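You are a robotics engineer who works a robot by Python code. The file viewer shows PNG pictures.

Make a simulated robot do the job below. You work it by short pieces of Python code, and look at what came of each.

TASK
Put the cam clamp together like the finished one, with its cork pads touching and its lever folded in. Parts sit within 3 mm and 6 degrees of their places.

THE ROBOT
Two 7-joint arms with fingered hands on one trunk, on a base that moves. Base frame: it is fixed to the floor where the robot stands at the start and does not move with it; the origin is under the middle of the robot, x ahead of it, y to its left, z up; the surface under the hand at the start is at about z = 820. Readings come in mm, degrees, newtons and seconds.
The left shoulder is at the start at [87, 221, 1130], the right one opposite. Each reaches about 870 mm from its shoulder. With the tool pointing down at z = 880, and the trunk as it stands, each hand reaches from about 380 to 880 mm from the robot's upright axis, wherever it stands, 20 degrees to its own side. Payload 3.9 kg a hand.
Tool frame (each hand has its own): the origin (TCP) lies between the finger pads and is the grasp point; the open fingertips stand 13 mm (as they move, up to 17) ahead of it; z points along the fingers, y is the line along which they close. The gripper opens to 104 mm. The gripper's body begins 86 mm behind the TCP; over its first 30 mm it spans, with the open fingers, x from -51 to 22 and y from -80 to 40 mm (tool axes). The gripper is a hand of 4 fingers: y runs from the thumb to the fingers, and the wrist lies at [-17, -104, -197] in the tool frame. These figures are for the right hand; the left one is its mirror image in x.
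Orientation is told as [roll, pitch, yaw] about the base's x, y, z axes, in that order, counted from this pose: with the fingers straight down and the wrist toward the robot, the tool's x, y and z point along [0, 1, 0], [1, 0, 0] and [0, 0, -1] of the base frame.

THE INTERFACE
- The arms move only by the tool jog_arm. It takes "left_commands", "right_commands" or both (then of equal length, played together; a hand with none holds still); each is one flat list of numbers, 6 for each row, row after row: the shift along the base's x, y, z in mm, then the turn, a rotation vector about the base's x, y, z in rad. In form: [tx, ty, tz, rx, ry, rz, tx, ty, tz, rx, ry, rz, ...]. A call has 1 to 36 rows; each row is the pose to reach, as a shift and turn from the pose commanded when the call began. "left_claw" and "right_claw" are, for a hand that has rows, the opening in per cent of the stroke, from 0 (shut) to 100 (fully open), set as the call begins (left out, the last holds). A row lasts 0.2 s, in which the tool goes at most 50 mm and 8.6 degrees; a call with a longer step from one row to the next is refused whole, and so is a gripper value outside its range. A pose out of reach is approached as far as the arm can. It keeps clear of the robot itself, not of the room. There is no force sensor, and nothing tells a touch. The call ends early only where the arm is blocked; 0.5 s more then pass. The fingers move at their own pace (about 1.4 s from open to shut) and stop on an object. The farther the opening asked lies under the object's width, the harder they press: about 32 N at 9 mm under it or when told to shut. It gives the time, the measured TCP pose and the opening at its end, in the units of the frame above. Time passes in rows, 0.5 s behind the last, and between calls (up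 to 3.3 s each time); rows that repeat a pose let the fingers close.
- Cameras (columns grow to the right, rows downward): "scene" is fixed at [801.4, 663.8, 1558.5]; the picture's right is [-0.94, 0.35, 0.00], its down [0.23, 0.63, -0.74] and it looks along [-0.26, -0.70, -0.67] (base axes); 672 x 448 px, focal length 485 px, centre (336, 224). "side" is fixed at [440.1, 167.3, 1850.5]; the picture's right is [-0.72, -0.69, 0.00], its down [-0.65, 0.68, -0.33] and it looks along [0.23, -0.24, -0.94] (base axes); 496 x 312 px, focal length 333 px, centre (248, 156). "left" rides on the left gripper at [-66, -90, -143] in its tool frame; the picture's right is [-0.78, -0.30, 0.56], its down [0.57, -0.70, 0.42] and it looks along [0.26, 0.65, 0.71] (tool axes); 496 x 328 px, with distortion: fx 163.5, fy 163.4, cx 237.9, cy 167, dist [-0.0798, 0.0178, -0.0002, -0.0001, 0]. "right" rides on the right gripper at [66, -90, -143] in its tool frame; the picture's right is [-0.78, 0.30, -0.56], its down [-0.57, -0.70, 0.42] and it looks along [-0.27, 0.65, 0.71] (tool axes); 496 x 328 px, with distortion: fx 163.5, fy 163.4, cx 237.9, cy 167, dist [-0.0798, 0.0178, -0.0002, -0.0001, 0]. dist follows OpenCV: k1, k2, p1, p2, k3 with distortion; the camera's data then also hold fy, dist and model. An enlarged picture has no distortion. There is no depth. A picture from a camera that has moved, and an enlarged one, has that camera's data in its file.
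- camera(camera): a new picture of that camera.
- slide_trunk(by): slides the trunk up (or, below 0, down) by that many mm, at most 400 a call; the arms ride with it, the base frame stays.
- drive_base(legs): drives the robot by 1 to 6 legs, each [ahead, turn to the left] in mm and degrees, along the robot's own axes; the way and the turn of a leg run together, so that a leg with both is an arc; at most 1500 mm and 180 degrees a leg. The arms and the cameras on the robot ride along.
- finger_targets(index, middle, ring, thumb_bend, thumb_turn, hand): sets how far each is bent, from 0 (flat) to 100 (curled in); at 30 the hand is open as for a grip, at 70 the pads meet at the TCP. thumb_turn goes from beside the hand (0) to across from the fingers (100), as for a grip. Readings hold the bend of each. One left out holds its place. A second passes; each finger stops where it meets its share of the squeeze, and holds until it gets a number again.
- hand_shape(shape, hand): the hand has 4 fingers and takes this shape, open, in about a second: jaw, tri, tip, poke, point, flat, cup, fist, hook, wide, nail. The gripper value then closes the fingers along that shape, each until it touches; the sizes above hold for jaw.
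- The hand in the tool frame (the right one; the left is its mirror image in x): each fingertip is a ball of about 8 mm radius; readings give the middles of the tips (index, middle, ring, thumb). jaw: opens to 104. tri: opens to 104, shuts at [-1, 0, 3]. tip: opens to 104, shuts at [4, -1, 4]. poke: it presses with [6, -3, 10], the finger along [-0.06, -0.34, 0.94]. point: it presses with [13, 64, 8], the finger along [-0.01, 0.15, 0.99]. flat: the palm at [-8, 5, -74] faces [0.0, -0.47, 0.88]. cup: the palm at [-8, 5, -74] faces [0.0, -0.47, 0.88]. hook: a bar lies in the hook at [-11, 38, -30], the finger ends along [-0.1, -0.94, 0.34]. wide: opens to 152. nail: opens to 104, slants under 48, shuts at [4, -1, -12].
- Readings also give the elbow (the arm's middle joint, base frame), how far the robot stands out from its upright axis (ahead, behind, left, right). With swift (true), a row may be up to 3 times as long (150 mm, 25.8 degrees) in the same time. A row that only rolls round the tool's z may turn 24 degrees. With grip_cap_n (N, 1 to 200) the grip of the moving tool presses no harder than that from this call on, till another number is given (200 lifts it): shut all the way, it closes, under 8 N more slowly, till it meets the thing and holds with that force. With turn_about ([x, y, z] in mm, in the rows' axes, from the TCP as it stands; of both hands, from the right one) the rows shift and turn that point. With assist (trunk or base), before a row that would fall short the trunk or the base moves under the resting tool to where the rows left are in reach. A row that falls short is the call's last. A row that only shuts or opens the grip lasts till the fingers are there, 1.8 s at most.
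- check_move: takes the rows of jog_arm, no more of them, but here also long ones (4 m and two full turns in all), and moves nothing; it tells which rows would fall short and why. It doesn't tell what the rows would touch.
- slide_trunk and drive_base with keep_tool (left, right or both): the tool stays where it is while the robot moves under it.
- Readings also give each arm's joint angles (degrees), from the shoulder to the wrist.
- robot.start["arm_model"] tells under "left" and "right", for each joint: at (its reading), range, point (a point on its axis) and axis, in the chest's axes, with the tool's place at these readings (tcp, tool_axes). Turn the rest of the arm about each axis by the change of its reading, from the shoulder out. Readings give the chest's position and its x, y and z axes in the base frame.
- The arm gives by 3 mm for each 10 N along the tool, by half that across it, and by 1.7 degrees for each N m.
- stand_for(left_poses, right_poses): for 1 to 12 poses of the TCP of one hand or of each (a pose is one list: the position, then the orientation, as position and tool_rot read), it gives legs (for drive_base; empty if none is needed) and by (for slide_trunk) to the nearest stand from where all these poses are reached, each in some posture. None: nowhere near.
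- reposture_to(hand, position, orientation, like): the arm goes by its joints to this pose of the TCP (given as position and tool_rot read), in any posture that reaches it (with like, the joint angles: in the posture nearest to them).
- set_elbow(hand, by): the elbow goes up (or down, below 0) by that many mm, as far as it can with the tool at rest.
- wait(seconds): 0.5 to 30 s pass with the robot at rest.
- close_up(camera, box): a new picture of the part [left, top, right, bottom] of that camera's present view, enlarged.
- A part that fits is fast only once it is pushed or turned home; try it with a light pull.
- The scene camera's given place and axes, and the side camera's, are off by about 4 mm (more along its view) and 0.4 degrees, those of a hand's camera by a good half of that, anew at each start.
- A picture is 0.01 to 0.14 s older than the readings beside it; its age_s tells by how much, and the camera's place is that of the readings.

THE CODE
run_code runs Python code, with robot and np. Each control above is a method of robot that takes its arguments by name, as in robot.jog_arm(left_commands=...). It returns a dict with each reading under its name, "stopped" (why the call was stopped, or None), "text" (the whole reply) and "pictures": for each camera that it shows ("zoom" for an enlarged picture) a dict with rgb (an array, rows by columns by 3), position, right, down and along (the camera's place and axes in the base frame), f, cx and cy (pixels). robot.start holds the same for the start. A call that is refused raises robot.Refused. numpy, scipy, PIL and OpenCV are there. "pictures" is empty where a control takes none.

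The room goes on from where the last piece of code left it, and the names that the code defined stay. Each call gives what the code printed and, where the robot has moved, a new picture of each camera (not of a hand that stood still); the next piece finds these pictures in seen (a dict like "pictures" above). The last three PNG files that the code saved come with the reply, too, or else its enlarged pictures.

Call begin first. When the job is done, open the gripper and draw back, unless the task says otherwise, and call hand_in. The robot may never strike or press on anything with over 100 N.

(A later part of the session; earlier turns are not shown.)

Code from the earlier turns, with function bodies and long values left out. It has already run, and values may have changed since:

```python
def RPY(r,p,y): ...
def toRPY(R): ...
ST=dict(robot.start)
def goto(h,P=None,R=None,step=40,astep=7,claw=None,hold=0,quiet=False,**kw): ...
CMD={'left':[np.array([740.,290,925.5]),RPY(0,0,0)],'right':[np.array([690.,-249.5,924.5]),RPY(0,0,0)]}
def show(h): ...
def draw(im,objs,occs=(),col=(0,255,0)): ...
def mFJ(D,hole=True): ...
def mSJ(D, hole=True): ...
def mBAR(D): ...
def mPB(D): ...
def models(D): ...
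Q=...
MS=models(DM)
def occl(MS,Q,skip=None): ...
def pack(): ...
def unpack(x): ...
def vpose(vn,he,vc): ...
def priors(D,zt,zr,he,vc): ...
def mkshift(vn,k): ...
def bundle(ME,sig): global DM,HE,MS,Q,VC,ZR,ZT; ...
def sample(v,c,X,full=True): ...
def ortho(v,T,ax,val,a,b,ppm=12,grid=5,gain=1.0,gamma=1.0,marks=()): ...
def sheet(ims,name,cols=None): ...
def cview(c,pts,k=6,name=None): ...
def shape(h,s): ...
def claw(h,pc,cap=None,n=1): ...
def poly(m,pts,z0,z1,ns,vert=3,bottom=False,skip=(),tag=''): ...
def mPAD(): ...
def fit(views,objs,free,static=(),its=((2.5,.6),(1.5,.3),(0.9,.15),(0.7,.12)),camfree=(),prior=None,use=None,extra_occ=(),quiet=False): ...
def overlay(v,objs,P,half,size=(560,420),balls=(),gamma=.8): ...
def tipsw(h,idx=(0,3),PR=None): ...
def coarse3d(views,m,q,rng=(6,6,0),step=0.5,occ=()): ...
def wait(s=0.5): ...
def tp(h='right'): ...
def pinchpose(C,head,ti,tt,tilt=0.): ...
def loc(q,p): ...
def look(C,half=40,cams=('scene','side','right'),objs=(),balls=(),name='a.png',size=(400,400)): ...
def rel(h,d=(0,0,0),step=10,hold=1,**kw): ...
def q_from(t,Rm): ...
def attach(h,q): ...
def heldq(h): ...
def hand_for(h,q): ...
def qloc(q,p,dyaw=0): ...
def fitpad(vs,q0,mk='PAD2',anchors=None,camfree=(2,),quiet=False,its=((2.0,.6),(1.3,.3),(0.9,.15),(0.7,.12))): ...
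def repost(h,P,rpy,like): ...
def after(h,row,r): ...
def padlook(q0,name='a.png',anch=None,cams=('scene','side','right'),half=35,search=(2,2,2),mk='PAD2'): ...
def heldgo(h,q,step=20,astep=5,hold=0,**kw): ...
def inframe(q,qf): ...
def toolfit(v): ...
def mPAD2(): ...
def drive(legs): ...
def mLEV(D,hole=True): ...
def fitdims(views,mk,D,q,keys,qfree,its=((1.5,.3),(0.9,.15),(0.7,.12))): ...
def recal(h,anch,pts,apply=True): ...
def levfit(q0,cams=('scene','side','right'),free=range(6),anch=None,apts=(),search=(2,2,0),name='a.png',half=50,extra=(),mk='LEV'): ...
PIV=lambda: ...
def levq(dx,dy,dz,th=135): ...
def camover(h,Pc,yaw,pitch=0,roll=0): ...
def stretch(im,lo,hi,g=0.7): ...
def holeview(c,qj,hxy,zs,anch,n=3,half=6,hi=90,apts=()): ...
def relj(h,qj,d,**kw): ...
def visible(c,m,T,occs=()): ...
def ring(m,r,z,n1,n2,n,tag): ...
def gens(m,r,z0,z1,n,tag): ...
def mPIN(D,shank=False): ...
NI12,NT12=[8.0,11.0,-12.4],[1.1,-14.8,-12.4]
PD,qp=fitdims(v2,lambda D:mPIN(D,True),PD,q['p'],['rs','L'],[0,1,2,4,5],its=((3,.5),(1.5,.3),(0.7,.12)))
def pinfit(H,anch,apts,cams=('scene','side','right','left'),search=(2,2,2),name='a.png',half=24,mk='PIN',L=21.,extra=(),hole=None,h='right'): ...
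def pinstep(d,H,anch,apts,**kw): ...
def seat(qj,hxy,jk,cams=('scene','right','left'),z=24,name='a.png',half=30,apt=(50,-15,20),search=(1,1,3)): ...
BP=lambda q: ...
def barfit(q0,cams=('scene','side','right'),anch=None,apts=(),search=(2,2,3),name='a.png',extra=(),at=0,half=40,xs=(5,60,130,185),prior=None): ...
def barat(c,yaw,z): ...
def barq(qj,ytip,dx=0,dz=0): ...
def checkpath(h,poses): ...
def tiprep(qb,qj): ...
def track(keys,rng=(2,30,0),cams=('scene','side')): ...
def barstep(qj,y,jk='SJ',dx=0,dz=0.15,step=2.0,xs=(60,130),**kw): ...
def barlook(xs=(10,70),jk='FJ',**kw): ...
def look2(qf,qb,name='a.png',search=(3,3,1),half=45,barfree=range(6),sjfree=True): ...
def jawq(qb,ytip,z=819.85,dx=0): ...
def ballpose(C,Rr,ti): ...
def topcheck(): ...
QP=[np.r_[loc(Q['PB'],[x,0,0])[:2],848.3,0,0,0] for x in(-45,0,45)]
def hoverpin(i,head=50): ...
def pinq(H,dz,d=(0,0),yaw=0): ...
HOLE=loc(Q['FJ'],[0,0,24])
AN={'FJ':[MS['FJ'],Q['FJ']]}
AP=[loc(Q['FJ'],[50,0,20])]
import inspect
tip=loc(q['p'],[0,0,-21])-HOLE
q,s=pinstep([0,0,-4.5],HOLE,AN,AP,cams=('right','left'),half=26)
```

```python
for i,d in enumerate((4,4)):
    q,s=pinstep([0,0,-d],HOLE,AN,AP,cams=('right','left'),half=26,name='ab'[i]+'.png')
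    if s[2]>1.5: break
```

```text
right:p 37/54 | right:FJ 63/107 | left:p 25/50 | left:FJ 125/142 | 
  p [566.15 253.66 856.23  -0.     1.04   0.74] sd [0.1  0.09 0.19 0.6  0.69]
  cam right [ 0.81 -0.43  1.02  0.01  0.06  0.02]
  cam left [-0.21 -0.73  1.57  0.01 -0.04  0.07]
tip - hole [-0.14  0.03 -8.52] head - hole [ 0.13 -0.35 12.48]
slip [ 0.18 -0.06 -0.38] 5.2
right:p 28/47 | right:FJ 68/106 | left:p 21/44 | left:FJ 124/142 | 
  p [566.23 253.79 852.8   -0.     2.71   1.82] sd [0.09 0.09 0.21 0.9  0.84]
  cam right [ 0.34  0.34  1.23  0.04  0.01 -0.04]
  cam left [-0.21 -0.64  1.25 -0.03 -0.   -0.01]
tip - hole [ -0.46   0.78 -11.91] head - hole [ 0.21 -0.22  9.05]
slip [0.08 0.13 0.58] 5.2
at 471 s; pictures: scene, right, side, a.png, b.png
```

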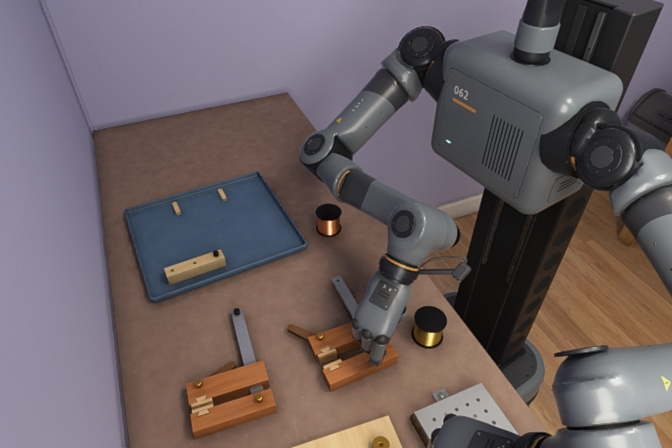

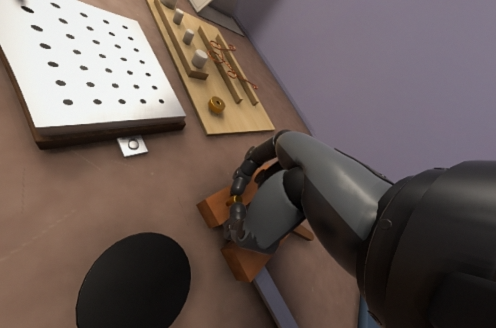

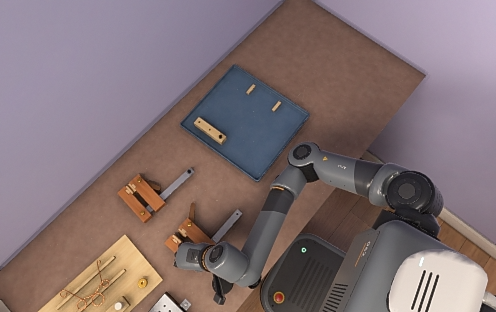

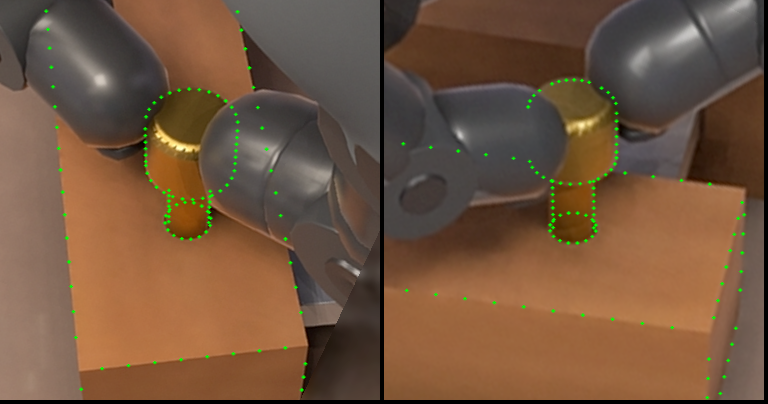

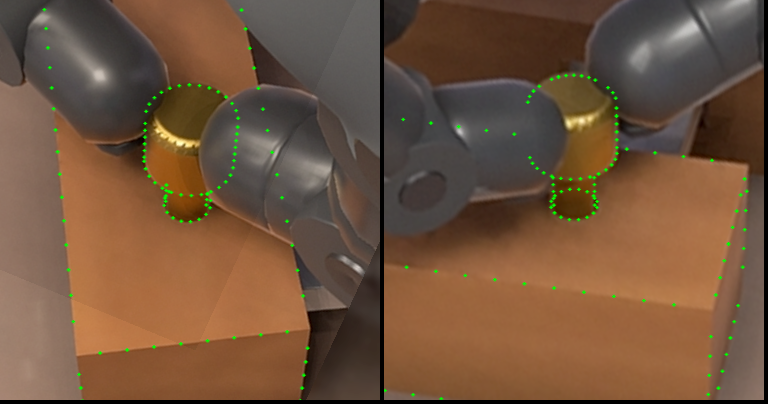

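```python
for i,d in enumerate((4,4)):
    q,s=pinstep([0,0,-d],HOLE,AN,AP,cams=('right','left'),half=26,name='ab'[i]+'.png')
    if s[2]>1.5: break
print(CMD['right'][0])
```

```text
right:p 23/40 | right:FJ 54/101 | left:p 18/38 | left:FJ 117/137 | 
  p [565.65 253.8  848.94   0.     2.17  -0.19] sd [0.14 0.15 0.21 2.54 1.93]
  cam right [ 0.96 -0.36  1.11  0.03  0.04 -0.01]
  cam left [ 0.1  -0.71  1.73  0.02 -0.04  0.04]
tip - hole [ -0.3    0.58 -15.8 ] head - hole [-0.37 -0.21  5.19]
slip [-0.57  0.    0.14] 5.2
right:p 15/34 | right:FJ 52/94 | left:p 19/34 | left:FJ 108/126 | 
  p [566.22 254.12 845.02   0.     7.13  -4.93] sd [0.19 0.19 0.19 2.11 2.62]
  cam right [-0.5  -0.53  1.31 -0.01  0.01  0.07]
  cam left [-0.25 -0.48  1.59  0.03 -0.06  0.1 ]
tip - hole [  2.     2.71 -19.49] head - hole [0.2  0.11 1.27]
slip [0.57 0.32 0.08] 5.8
[569.7  251.   842.42]
at 473 s; pictures: scene, right, side, a.png, b.png
```

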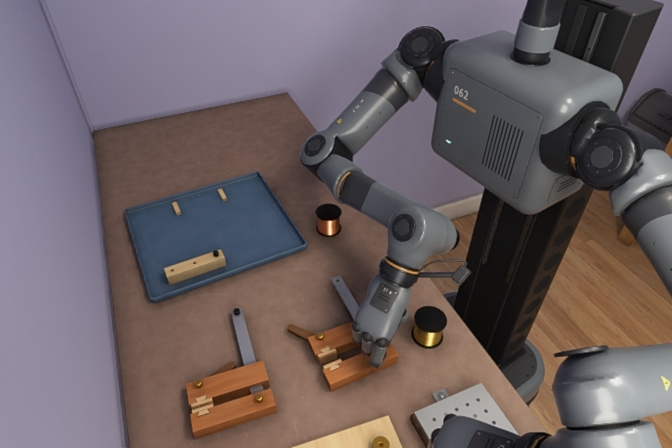

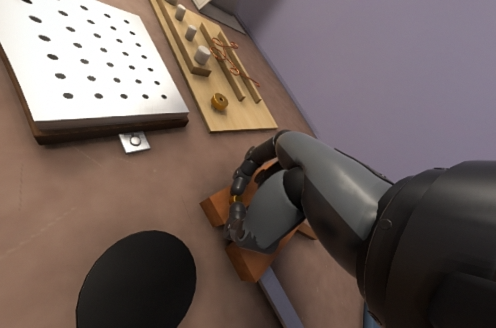

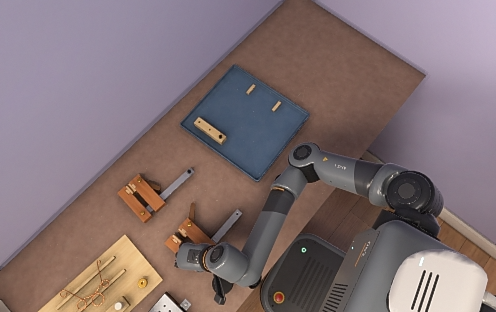

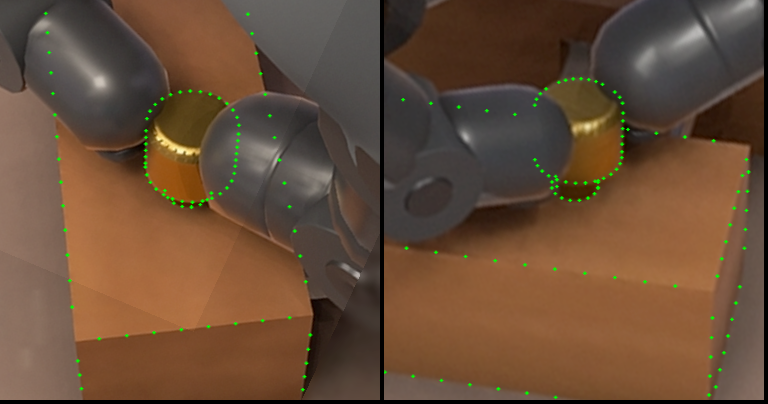

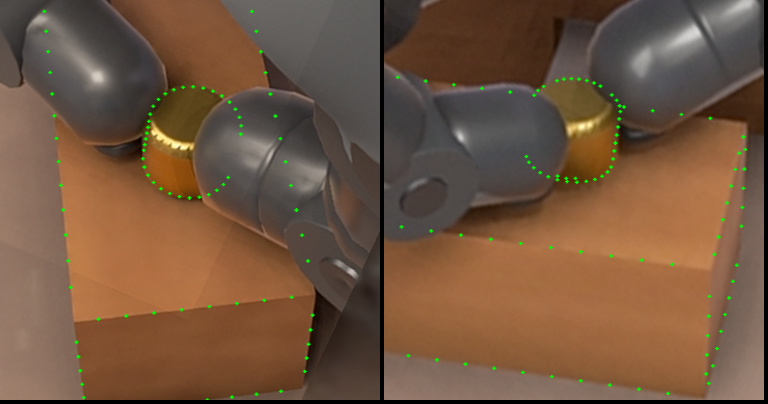

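```python
rel('right',[0,0,-1.4],step=1,hold=1,quiet=True)
claw('right',24)
rel('right',[0,0,20],step=4,hold=0)
rel('right',[0,0,45],step=15,hold=1)
q=seat(Q['FJ'],(0,0),'FJ',cams=('scene','right','left'))
print(q)
```

```text
right nail claw 24 w 24.9 bend [71.0, 93.0, 95.0, 50.0, 100.0] tips [[8.9, 18.3, -12.3], [-10.8, -3.4, -46.4], [-30.1, -7.0, -55.2], [-0.2, -22.2, -13.6]]
right cmd [569.7  251.   861.02] [-2.15 -0.74 35.04] err [-1.2   0.2   0.98] [-0.02  0.28 -0.04] w 24.8 J [ 54  16 -69 109  21 -90  68] t 476.4
right cmd [569.7  251.   906.02] [-2.15 -0.74 35.04] err [ 1.3  -1.7   0.98] [ 0.18  0.17 -0.04] w 24.8 J [ 57  15 -65 111  25 -95  67] t 477.5
scene:p 36/40 | scene:FJ 132/145 | right:p 36/40 | right:FJ 89/109 | left:p 34/40 | left:FJ 131/145 | 
  p [565.94 254.09 844.13   0.     0.     0.  ] sd [0.05 0.06 0.09]
  FJ [565.99 253.95 819.75   4.48   0.     0.  ] sd [0.03 0.03 0.03]
seat offset [-0.05  0.14 -0.42]
{'p': array([565.94, 254.09, 844.13,   0.  ,   0.  ,   0.  ]), 'FJ': array([565.99, 253.95, 819.75,   4.48,   0.  ,   0.  ])}
at 478 s; pictures: scene, right, side, a.png
```

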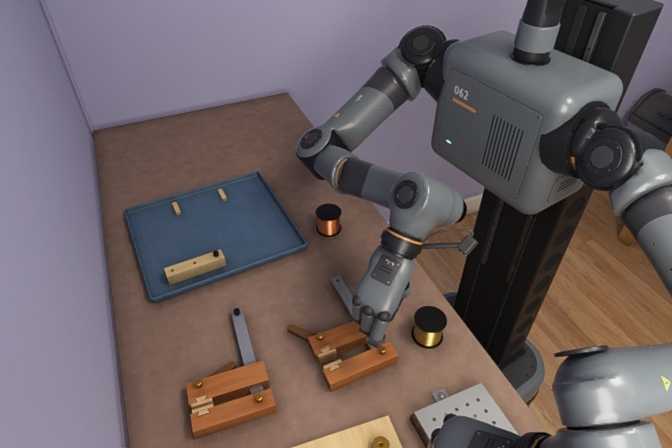

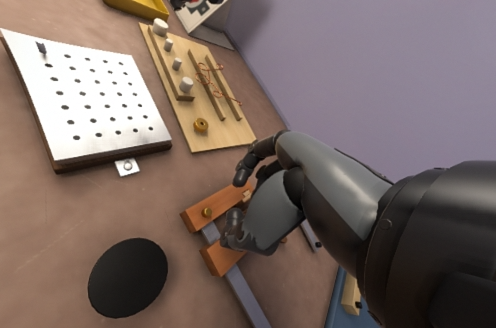

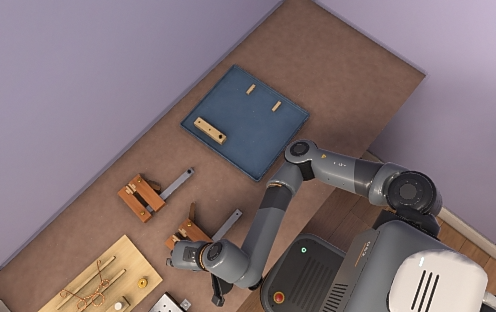

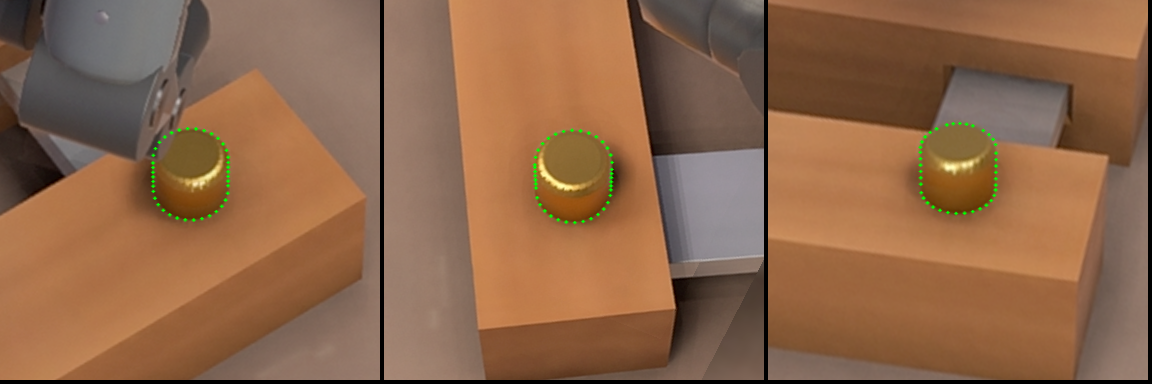

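```python
Q['FJ']=q['FJ']
rel('right',[0,0,30],step=20,hold=0)
C0=np.r_[QP[0][:2],856.5];P0,R0=pinchpose(C0,50,NI12,NT12)
checkpath('right',[(P0+[0,0,80],R0),(P0,R0)])
goto('right',P0+[0,0,80],R0,step=35)
C,P,Rr,PR=hoverpin(0)
print(P,PR[0]-CMD['right'][0] if isinstance(PR,(tuple,list)) else PR)
```

```text
right cmd [569.7  251.   936.02] [-2.15 -0.74 35.04] err [ 0.2  -0.1   1.18] [ 0.18  0.17 -0.04] w 24.8 J [ 60  14 -62 112  27 -98  66] t 478.3
every row is in reach
right fingertips at the last pose, as now bent (base frame): [[802.0, -56.0, 856.0], [794.0, -86.0, 890.0], [803.0, -103.0, 898.0], [774.0, -86.0, 857.0]]
!! deviation right [ 1.08 -1.15  0.9 ] [-0.1  -0.35 35.1 ]
right cmd [791.12 -74.75 924.1 ] [-0.  0.  0.] err [ 1.08 -1.15  0.9 ] [-0.1  -0.35 35.1 ] w 24.8 J [ 34  58 -28 113  56 -72  24] t 481.3
!! deviation right [0.9  0.37 0.5 ] [-0.16  0.12 34.97]
right cmd [792.1  -71.97 884.1 ] [ 0.    0.   35.03] err [0.9  0.37 0.5 ] [-0.16  0.12 34.97] w 24.8 J [ 37  56 -28 100  81 -70 -22] t 483.0
!! deviation right [ 0.9  -0.43  1.6 ] [-0.1   0.2  34.97]
right cmd [792.1  -71.97 856.1 ] [ 0.    0.   35.03] err [ 0.9  -0.43  1.6 ] [-0.1   0.2  34.97] w 24.8 J [ 36  54 -29  98  79 -68 -24] t 484.3
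!! deviation right [ 1.7  -0.03  1.1 ] [-0.1   0.2  34.87]
right cmd [792.1  -71.97 847.1 ] [ 0.    0.   35.03] err [ 1.7  -0.03  1.1 ] [-0.1   0.2  34.87] w 24.8 J [ 35  54 -29  98  79 -67 -24] t 485.2
right:PB 43/114 | right:p 33/40 | 
  cam right [ 0.83 -0.6   0.13  0.1   0.02 -0.03]
right tool by camera - cmd [0.   0.28 1.43] [-0.01  0.11 -0.03]
[792.1  -71.97 844.1 ] [0.   0.28 1.43]
at 485 s; pictures: scene, right, side, a.png
```

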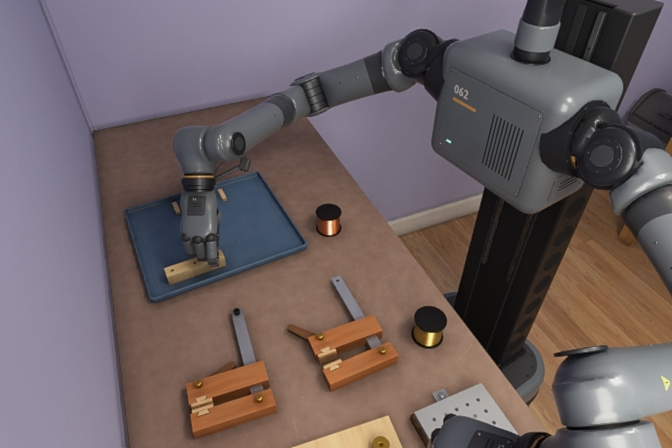

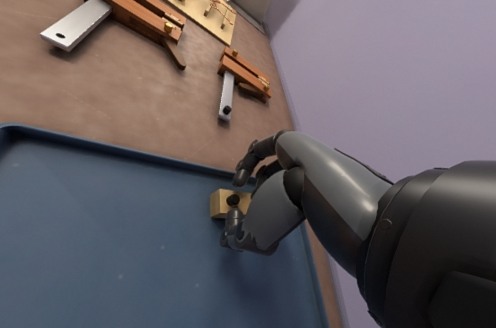

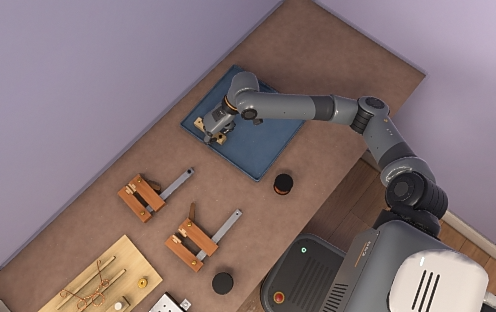

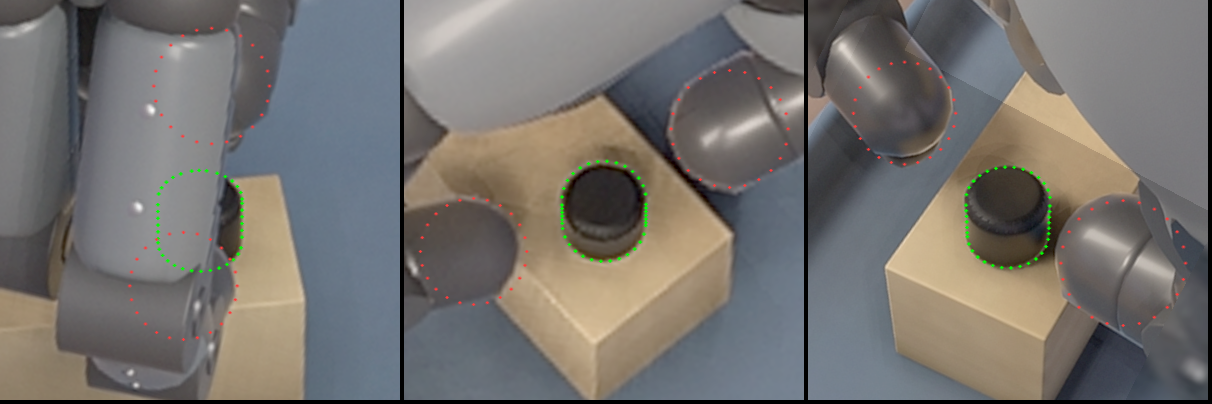

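```python
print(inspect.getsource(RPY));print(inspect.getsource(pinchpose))
R0=np.array([[0,1,0],[1,0,0],[0,0,-1.]])
show('right')
import re
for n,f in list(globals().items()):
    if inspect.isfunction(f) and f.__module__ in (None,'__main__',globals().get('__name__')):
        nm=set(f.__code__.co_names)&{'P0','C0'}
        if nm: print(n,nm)
print(toRPY(Rr),P)
```

```text
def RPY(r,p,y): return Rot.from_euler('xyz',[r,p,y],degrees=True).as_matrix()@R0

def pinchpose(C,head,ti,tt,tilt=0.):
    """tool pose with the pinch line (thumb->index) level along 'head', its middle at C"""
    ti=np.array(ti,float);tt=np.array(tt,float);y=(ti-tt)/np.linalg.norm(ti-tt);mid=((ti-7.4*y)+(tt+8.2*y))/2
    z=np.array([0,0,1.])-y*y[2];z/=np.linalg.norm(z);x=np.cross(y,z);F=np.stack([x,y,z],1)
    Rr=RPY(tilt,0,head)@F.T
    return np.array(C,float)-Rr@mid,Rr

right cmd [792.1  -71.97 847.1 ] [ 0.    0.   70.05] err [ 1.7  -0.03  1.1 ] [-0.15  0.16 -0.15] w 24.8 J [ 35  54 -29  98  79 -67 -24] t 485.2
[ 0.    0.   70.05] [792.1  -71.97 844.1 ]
at 485 s; pictures: none, as the robot has not moved
```

```python
goto('right',P+[0,-0.2,-0.5],Rr,step=2,hold=1)
claw('right',0,cap=5)
attach('right',np.r_[QP[0][:3],35,0,0])
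rel('right',[0,0,6],step=2,hold=1)
ANP={'PB':[MS['PB'],Q['PB']]};APP=[loc(Q['PB'],[-55,0,15]),loc(Q['PB'],[50,0,20])]
vs=look(heldq('right')[:3],half=30,cams=('scene','side','right'),objs=[[MS['HEAD'],heldq('right')]])
```

```text
right cmd [792.1  -72.17 843.6 ] [ 0.    0.   70.05] err [-0.    1.37  1.4 ] [-0.15  0.16 -0.05] w 24.8 J [ 35  54 -29  98  78 -67 -24] t 485.9
right nail claw 0 w 7.2 bend [75.0, 94.0, 96.0, 50.0, 100.0] tips [[7.6, 7.7, -11.6], [-10.5, -3.0, -48.2], [-29.9, -7.1, -56.1], [0.4, -14.2, -12.2]]
right cmd [792.1  -72.17 849.6 ] [ 0.    0.   70.05] err [-0.4   0.37  0.  ] [-0.15  0.16 -0.05] w 6.6 J [ 35  54 -29  98  79 -68 -24] t 488.2
at 488 s; pictures: scene, right, side, a.png
```

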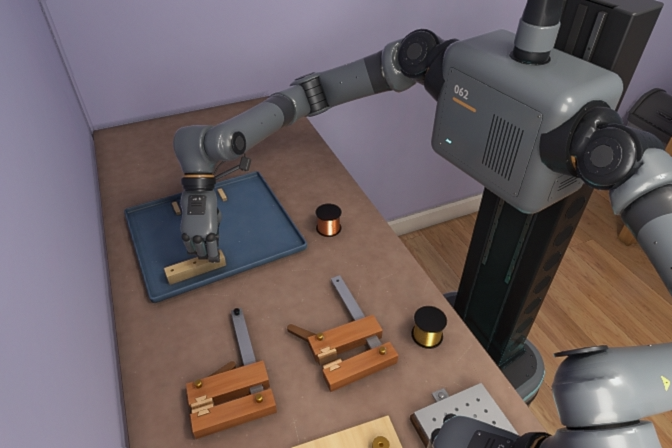

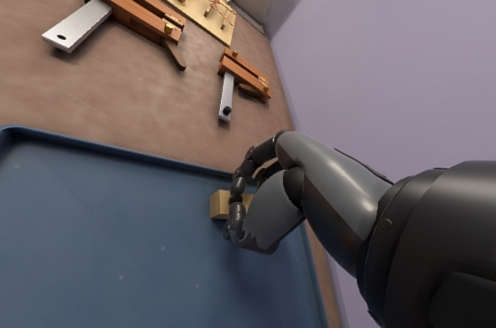

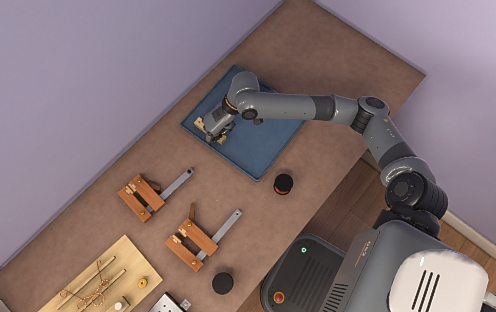

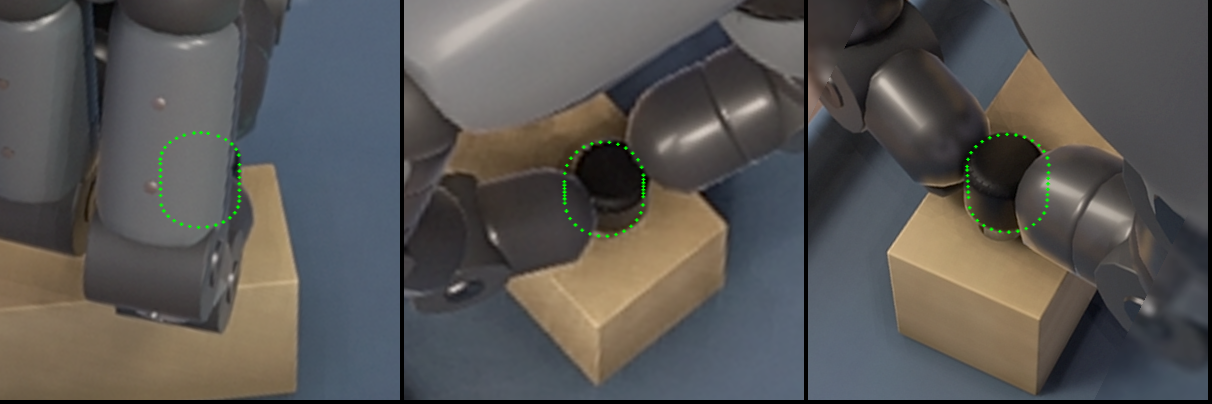

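```python
rel('right',[0,0,22],step=3,hold=1)
vs=look(heldq('right')[:3]+[0,0,-6],half=30,cams=('scene','side','right'),objs=[[MS['PIN'],heldq('right')]],size=(500,500))
print(PD)
```

```text
right cmd [792.1  -72.17 871.6 ] [ 0.    0.   70.05] err [0.3  0.77 0.  ] [-0.15  0.16 -0.05] w 6.6 J [ 37  56 -29  99  81 -69 -23] t 490.4
{'R': 5.9, 'H': 9.45, 'c': 1.2, 'rs': 2.8, 'L': 20.186572676398264, 'ct': 1.0}
at 490 s; pictures: scene, right, side, a.png
```

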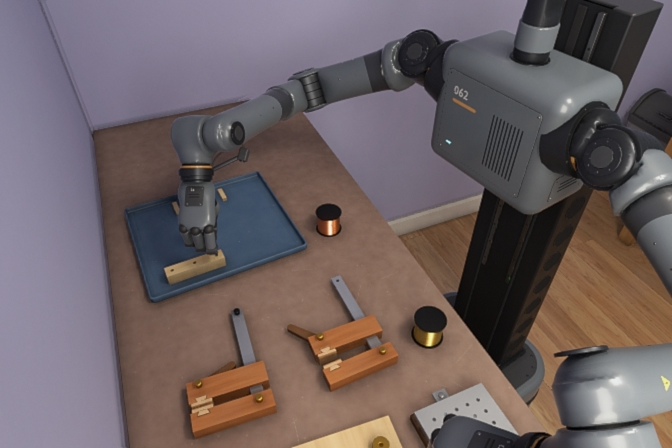

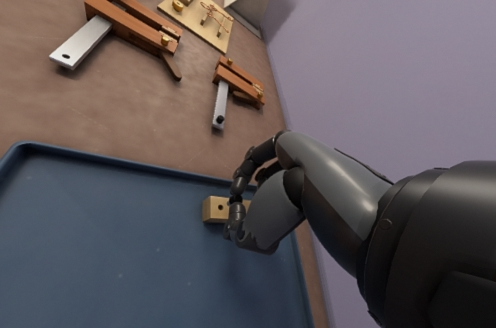

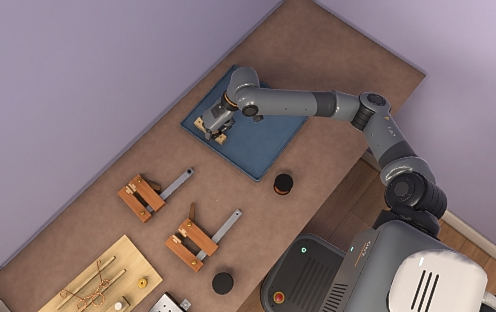

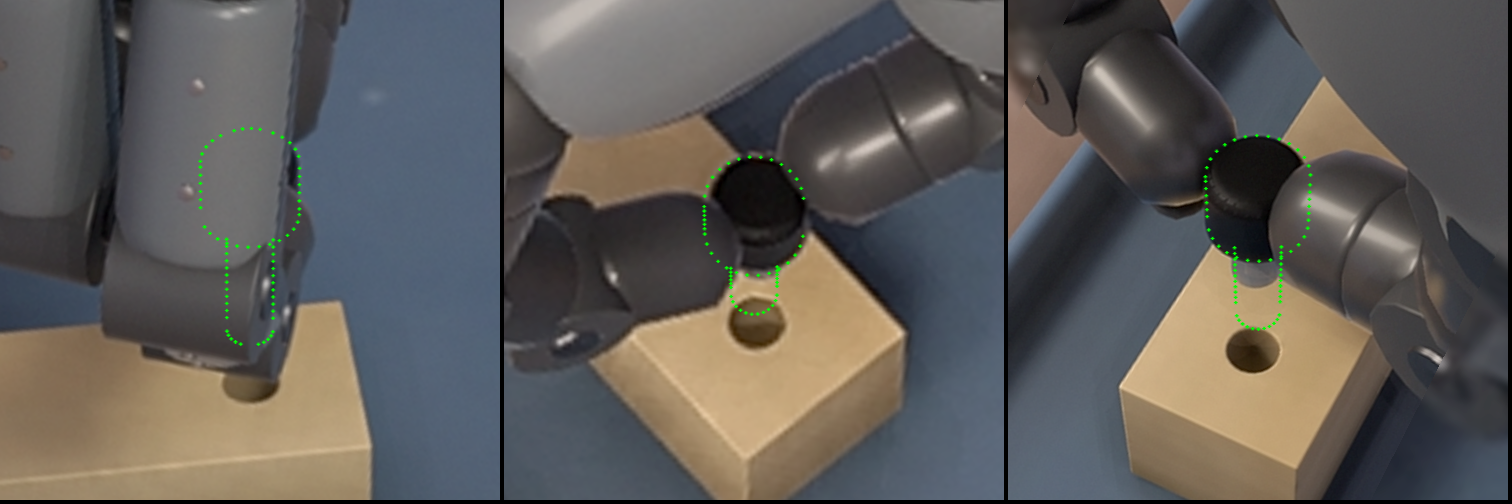

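```python
PD2=dict(PD);PD2['L']=11.5;MS['PIN2']=mPIN(PD2,True)
checkpath('left',[(np.array([600,315,965.]),CMD['left'][1])])
pts=[loc(Q['BAR'],[x,0,0]) for x in (20,100,190)]
vs=[cview(c,pts) for c in ('scene','side')]
qb=Q['BAR'].copy();qb[:2]=Q['FJ'][:2]
q=fit(vs,{'BAR':[MS['BAR'],qb],'FJ':[MS['FJ'],Q['FJ']],'SJ':[MS['SJ'],Q['SJ']]},{'BAR':[0,1,2,3,4,5],'FJ':[0,1,3],'SJ':[0,1,3]})
sheet([overlay(v,[[MS[k],q[k]] for k in q],pts[1],130,(750,750)) for v in vs],'a.png')
print(loc(q['BAR'],[186,0,3]))
```

```text
every row is in reach
left fingertips at the last pose, as now bent (base frame): [[594.0, 312.0, 962.0], [607.0, 324.0, 1011.0], [621.0, 338.0, 1019.0], [593.0, 313.0, 1005.0]]
scene:BAR 99/99 | scene:FJ 126/133 | scene:SJ 97/125 | side:BAR 67/106 | side:FJ 86/100 | side:SJ 83/100 | 
  BAR [566.06 254.07 828.86 -86.97   0.94   0.41] sd [0.09 0.1  0.26 0.03 0.49 0.1 ]
  FJ [565.99 253.93 819.75   4.48   0.     0.  ] sd [0.04 0.04 0.04]
  SJ [568.37 214.39 819.76   2.21   0.     0.  ] sd [0.05 0.04 0.05]
[575.86  68.31 830.54]
at 490 s; pictures: scene, side, a.png
```

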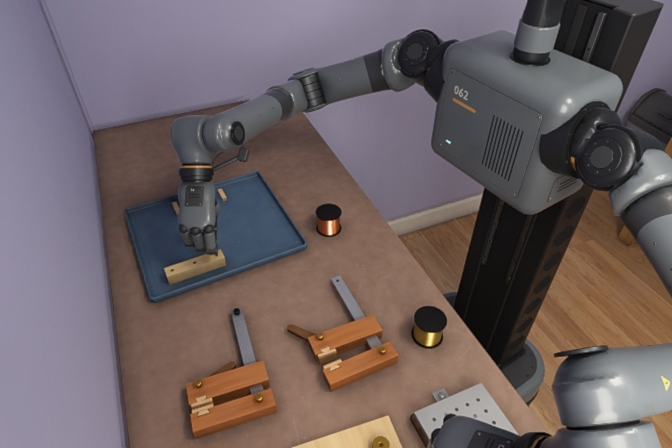

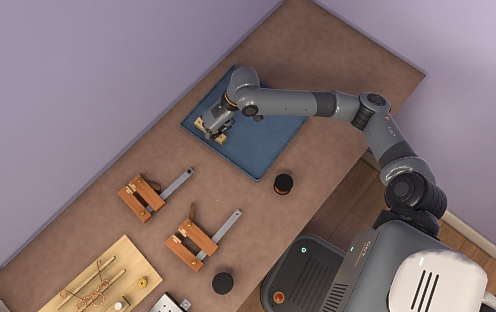

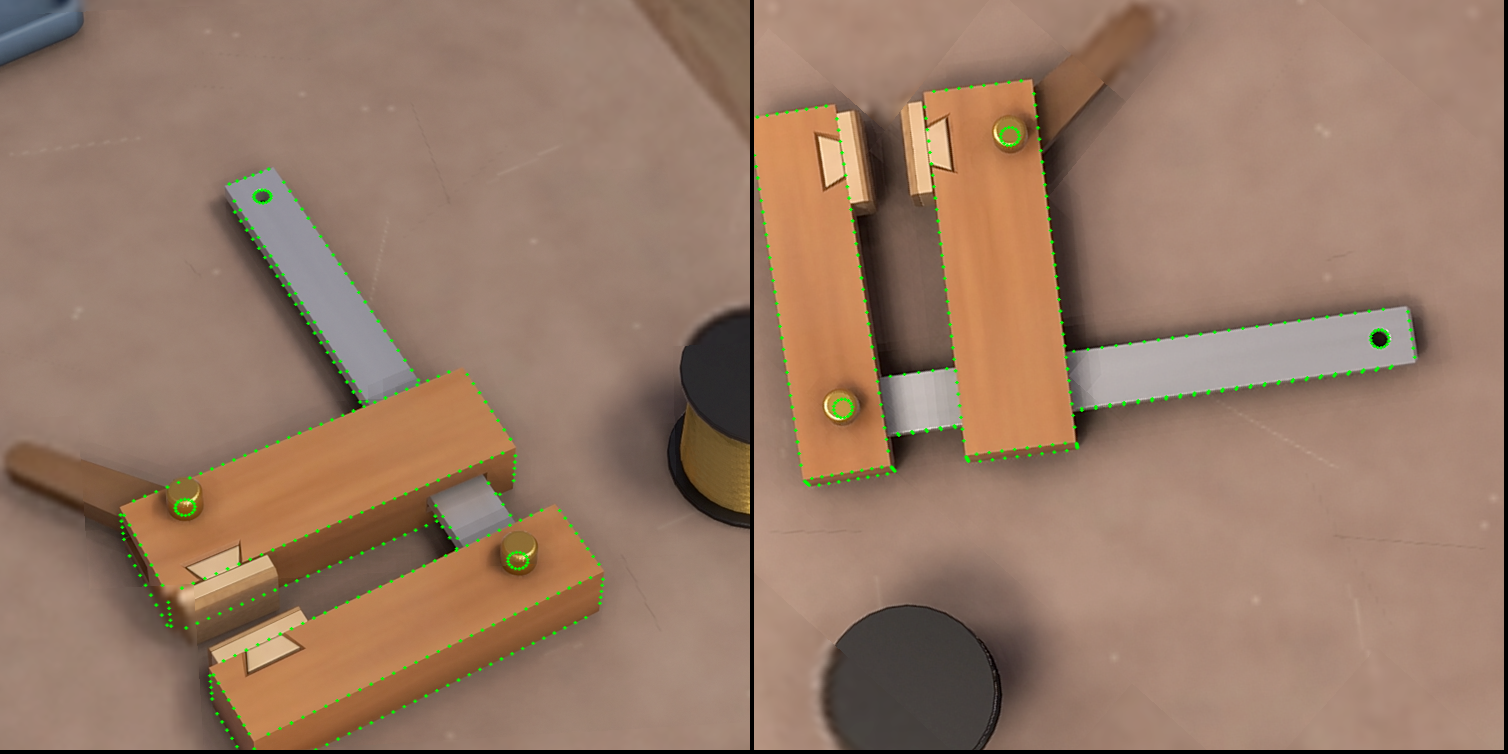

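```python
for k in q: Q[k]=q[k]
H2=loc(Q['BAR'],[186,0,6]);print(H2)
rel('right',[0,0,30],step=15,hold=0)
checkpath('right',[hand_for('right',pinq(H2,70,yaw=0)),hand_for('right',pinq(H2,0,yaw=0))])
heldgo('right',pinq(H2,70,yaw=0),step=25,astep=5)
heldgo('right',pinq(H2,35,yaw=0),step=10)
heldgo('right',pinq(H2,19,yaw=0),step=5,hold=1)
goto('left',[600,325,965],None,step=25,hold=2)
AN2={'BAR':[MS['BAR'],Q['BAR']],'SJ':[MS['SJ'],Q['SJ']]};AP2=[loc(Q['BAR'],[110,0,6]),loc(Q['SJ'],[10,-20,20])]
vs=[cview(c,[H2+[0,0,8]]+AP2) for c in ('scene','side','right','left')]
sheet([overlay(v,[[MS['PIN2'],heldq('right')],[MS['BAR'],Q['BAR']]],H2+[0,0,12],35,(400,400)) for v in vs],'a.png')
```

```text
[575.81  68.29 833.54]
right cmd [792.1  -72.17 901.6 ] [ 0.    0.   70.05] err [-0.7  -0.13 -0.5 ] [-0.15  0.16 -0.15] w 6.5 J [ 39  57 -27 101  82 -71 -21] t 491.2
every row is in reach
right fingertips at the last pose, as now bent (base frame): [[582.0, 77.0, 842.0], [584.0, 55.0, 882.0], [592.0, 38.0, 889.0], [567.0, 57.0, 843.0]]
right cmd [579.61  65.18 899.64] [-0.    0.   35.05] err [-0.21 -1.88 -0.44] [-0.06  0.08 -0.25] w 5.6 J [ 33  45 -51 142  26 -92  57] t 494.5
right cmd [579.61  65.18 864.64] [ 0.    0.   35.05] err [-0.31 -0.08  0.56] [-0.14  0.02 -0.25] w 5.6 J [ 30  45 -55 139  21 -87  57] t 495.7
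right cmd [579.61  65.18 848.64] [ 0.    0.   35.05] err [ 0.79  0.72 -0.24] [-0.14  0.02 -0.25] w 5.6 J [ 28  45 -56 138  19 -84  57] t 496.9
left cmd [600. 325. 965.] [  0.   0. -55.] err [-0.3  0.   0.9] [-0.02 -0.14  0.  ] w 0.0 J [ 27  65 -10 120  94 -80 -22] t 499.1
at 499 s; pictures: scene, right, left, side, a.png
```

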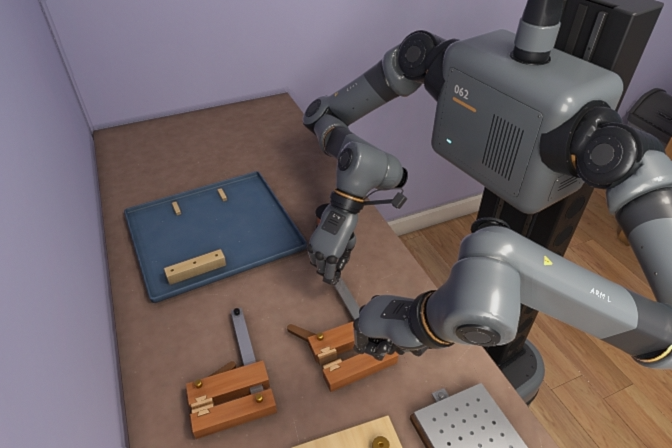

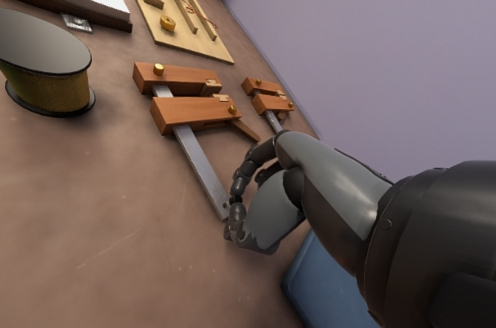

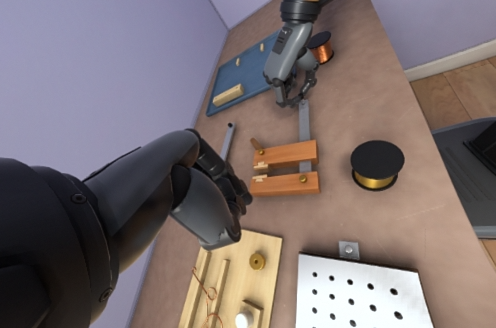

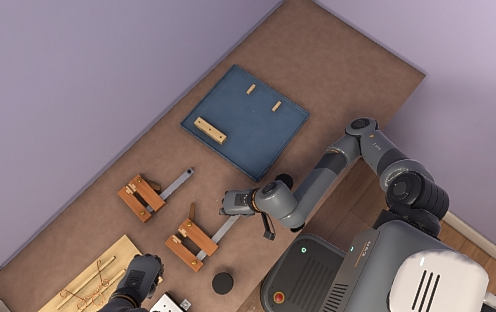

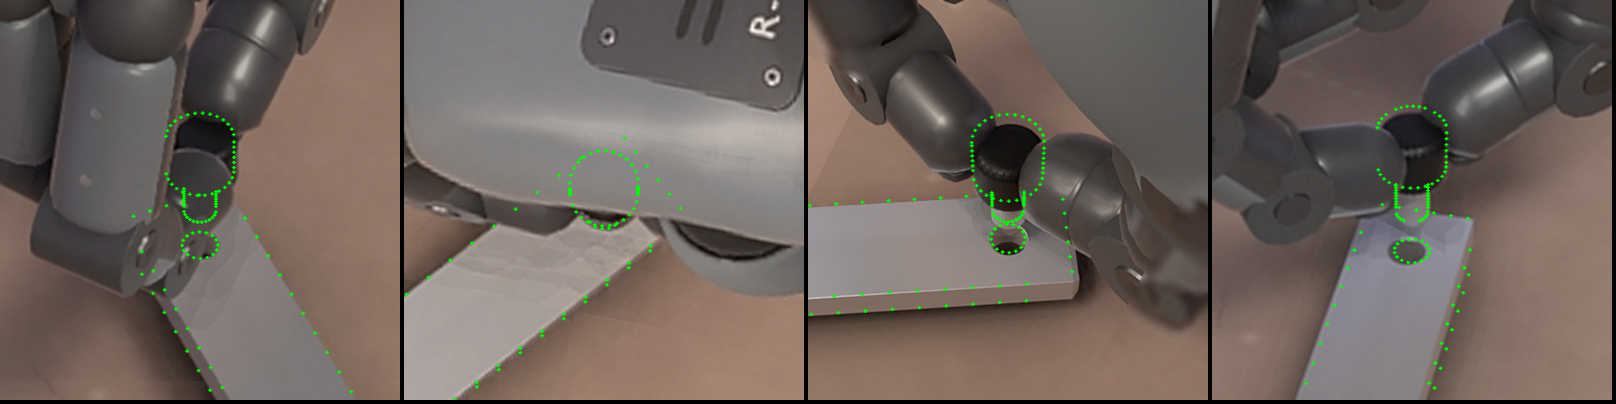

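```python
q,vs=pinfit(H2,AN2,AP2,cams=('right','left'),search=None,mk='PIN2',L=11.5,name=None)
print(q['p'],heldq('right'))
ims=[overlay(v,[[MS['PIN2'],q['p']],[MS['BAR'],Q['BAR']]],H2+[0,0,12],22,(400,500)) for v in vs]+[overlay(v,[],H2+[0,0,12],22,(400,500),gamma=.7) for v in vs]
sheet(ims,'a.png')
```

```text
right:p 43/67 | right:BAR 86/103 | right:SJ 96/104 | left:p 37/59 | left:BAR 96/107 | left:SJ 98/123 | 
  p [575.35  67.43 851.31   0.     1.96   2.  ] sd [0.09 0.15 0.17 0.67 0.59]
  cam right [ 0.21  0.6   0.85 -0.02  0.09  0.08]
  cam left [ 0.1  -1.48  0.4  -0.05  0.1   0.14]
tip - hole [-0.86 -0.46  6.29] head - hole [-0.45 -0.86 17.77]
[575.35  67.43 851.31   0.     1.96   2.  ] [575.81  68.29 853.34   0.     0.     0.  ]
at 499 s; pictures: a.png
```

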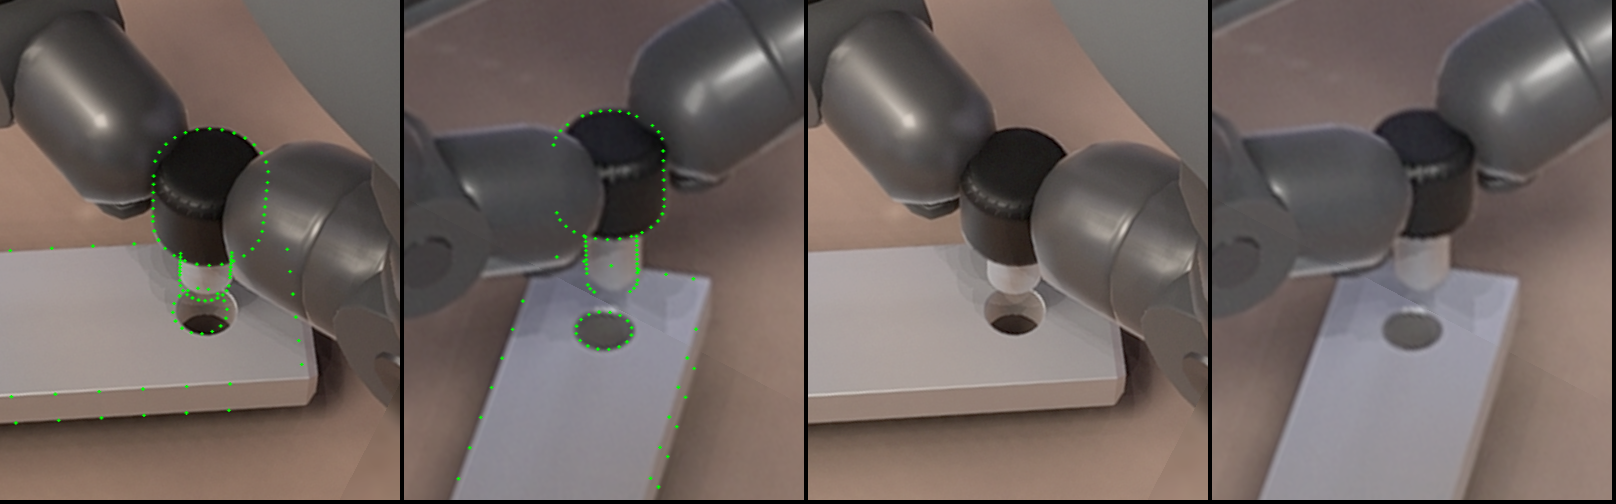

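```python
attach('right',q['p']);H2=loc(Q['BAR'],[186.5,0,6])
def pin2(d):
    rel('right',d,step=1.5,hold=1,quiet=True)
    q,vs=pinfit(H2,AN2,AP2,cams=('right','left'),search=None,mk='PIN2',L=11.5,name=None)
    s=q['p'][:3]-heldq('right')[:3];print('slip',s,ST['right_grip_width']);attach('right',q['p'])
    sheet([overlay(v,[[MS['PIN2'],q['p']],[MS['BAR'],Q['BAR']]],H2+[0,0,8],22,(400,450)) for v in vs]+[overlay(v,[],H2+[0,0,8],22,(400,450),gamma=.7) for v in vs],'a.png')
    return q,s
q,s=pin2([1.0,0,-4])
```

```text
right:p 42/67 | right:BAR 80/103 | right:SJ 99/104 | left:p 32/59 | left:BAR 91/107 | left:SJ 104/123 | 
  p [575.94  67.26 847.28  -0.     1.59   1.32] sd [0.1  0.15 0.18 0.61 0.69]
  cam right [ 0.62 -0.52  0.04  0.05  0.08  0.02]
  cam left [-0.05 -1.05  0.05 -0.02  0.09  0.08]
tip - hole [-0.16 -0.21  2.25] head - hole [ 0.1  -0.53 13.74]
slip [-0.42 -0.17 -0.04] 5.6
at 500 s; pictures: scene, right, side, a.png
```

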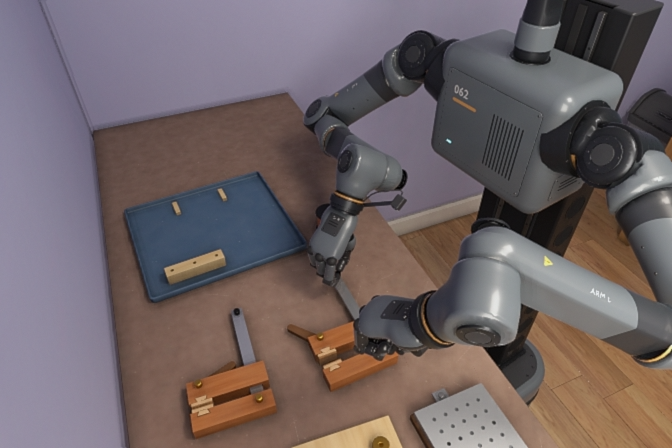

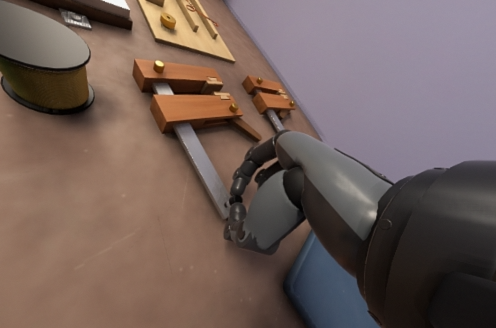

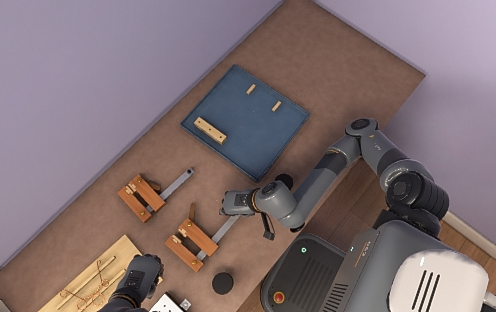

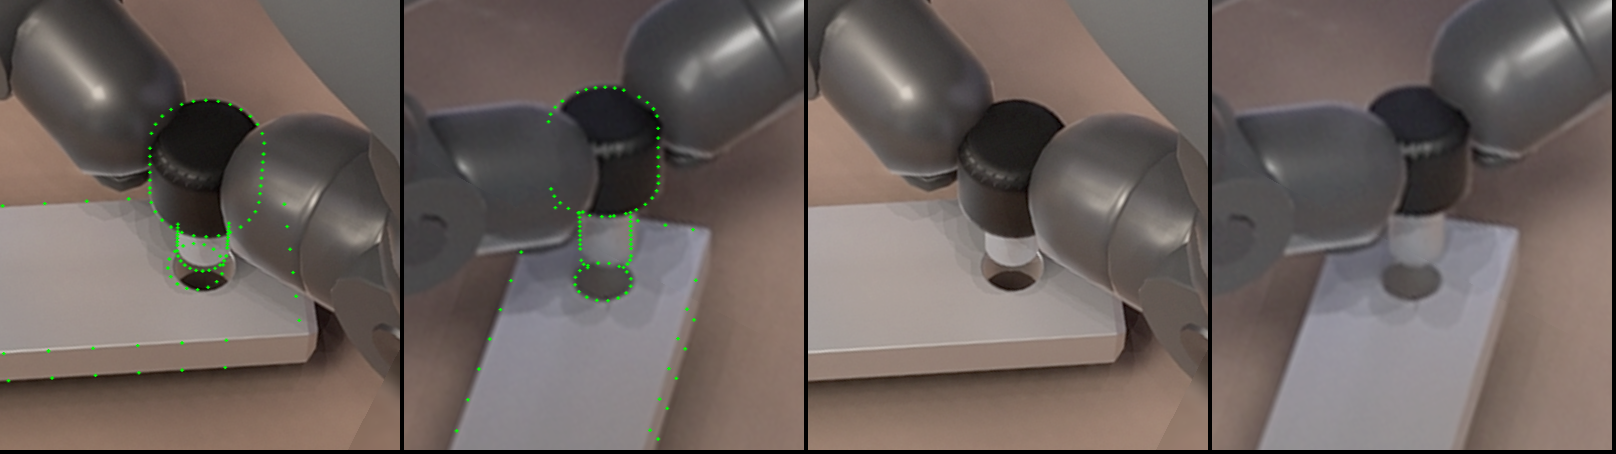

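```python
rel('right',[0.4,0,-1],step=1.5,hold=0,quiet=True)
q,s=pin2([0,0,-5])
```

```text
right:p 33/49 | right:BAR 78/94 | right:SJ 95/102 | left:p 31/49 | left:BAR 80/103 | left:SJ 107/123 | 
  p [576.34  66.89 841.94   0.     2.02   1.36] sd [0.1  0.15 0.19 0.71 0.78]
  cam right [ 0.36 -0.37 -0.25  0.08  0.1   0.09]
  cam left [-0.06 -1.01  0.   -0.02  0.09  0.06]
tip - hole [ 0.23 -0.49 -3.09] head - hole [ 0.5  -0.89  8.4 ]
slip [ 0.   -0.37  0.66] 5.6
at 502 s; pictures: scene, right, side, a.png
```

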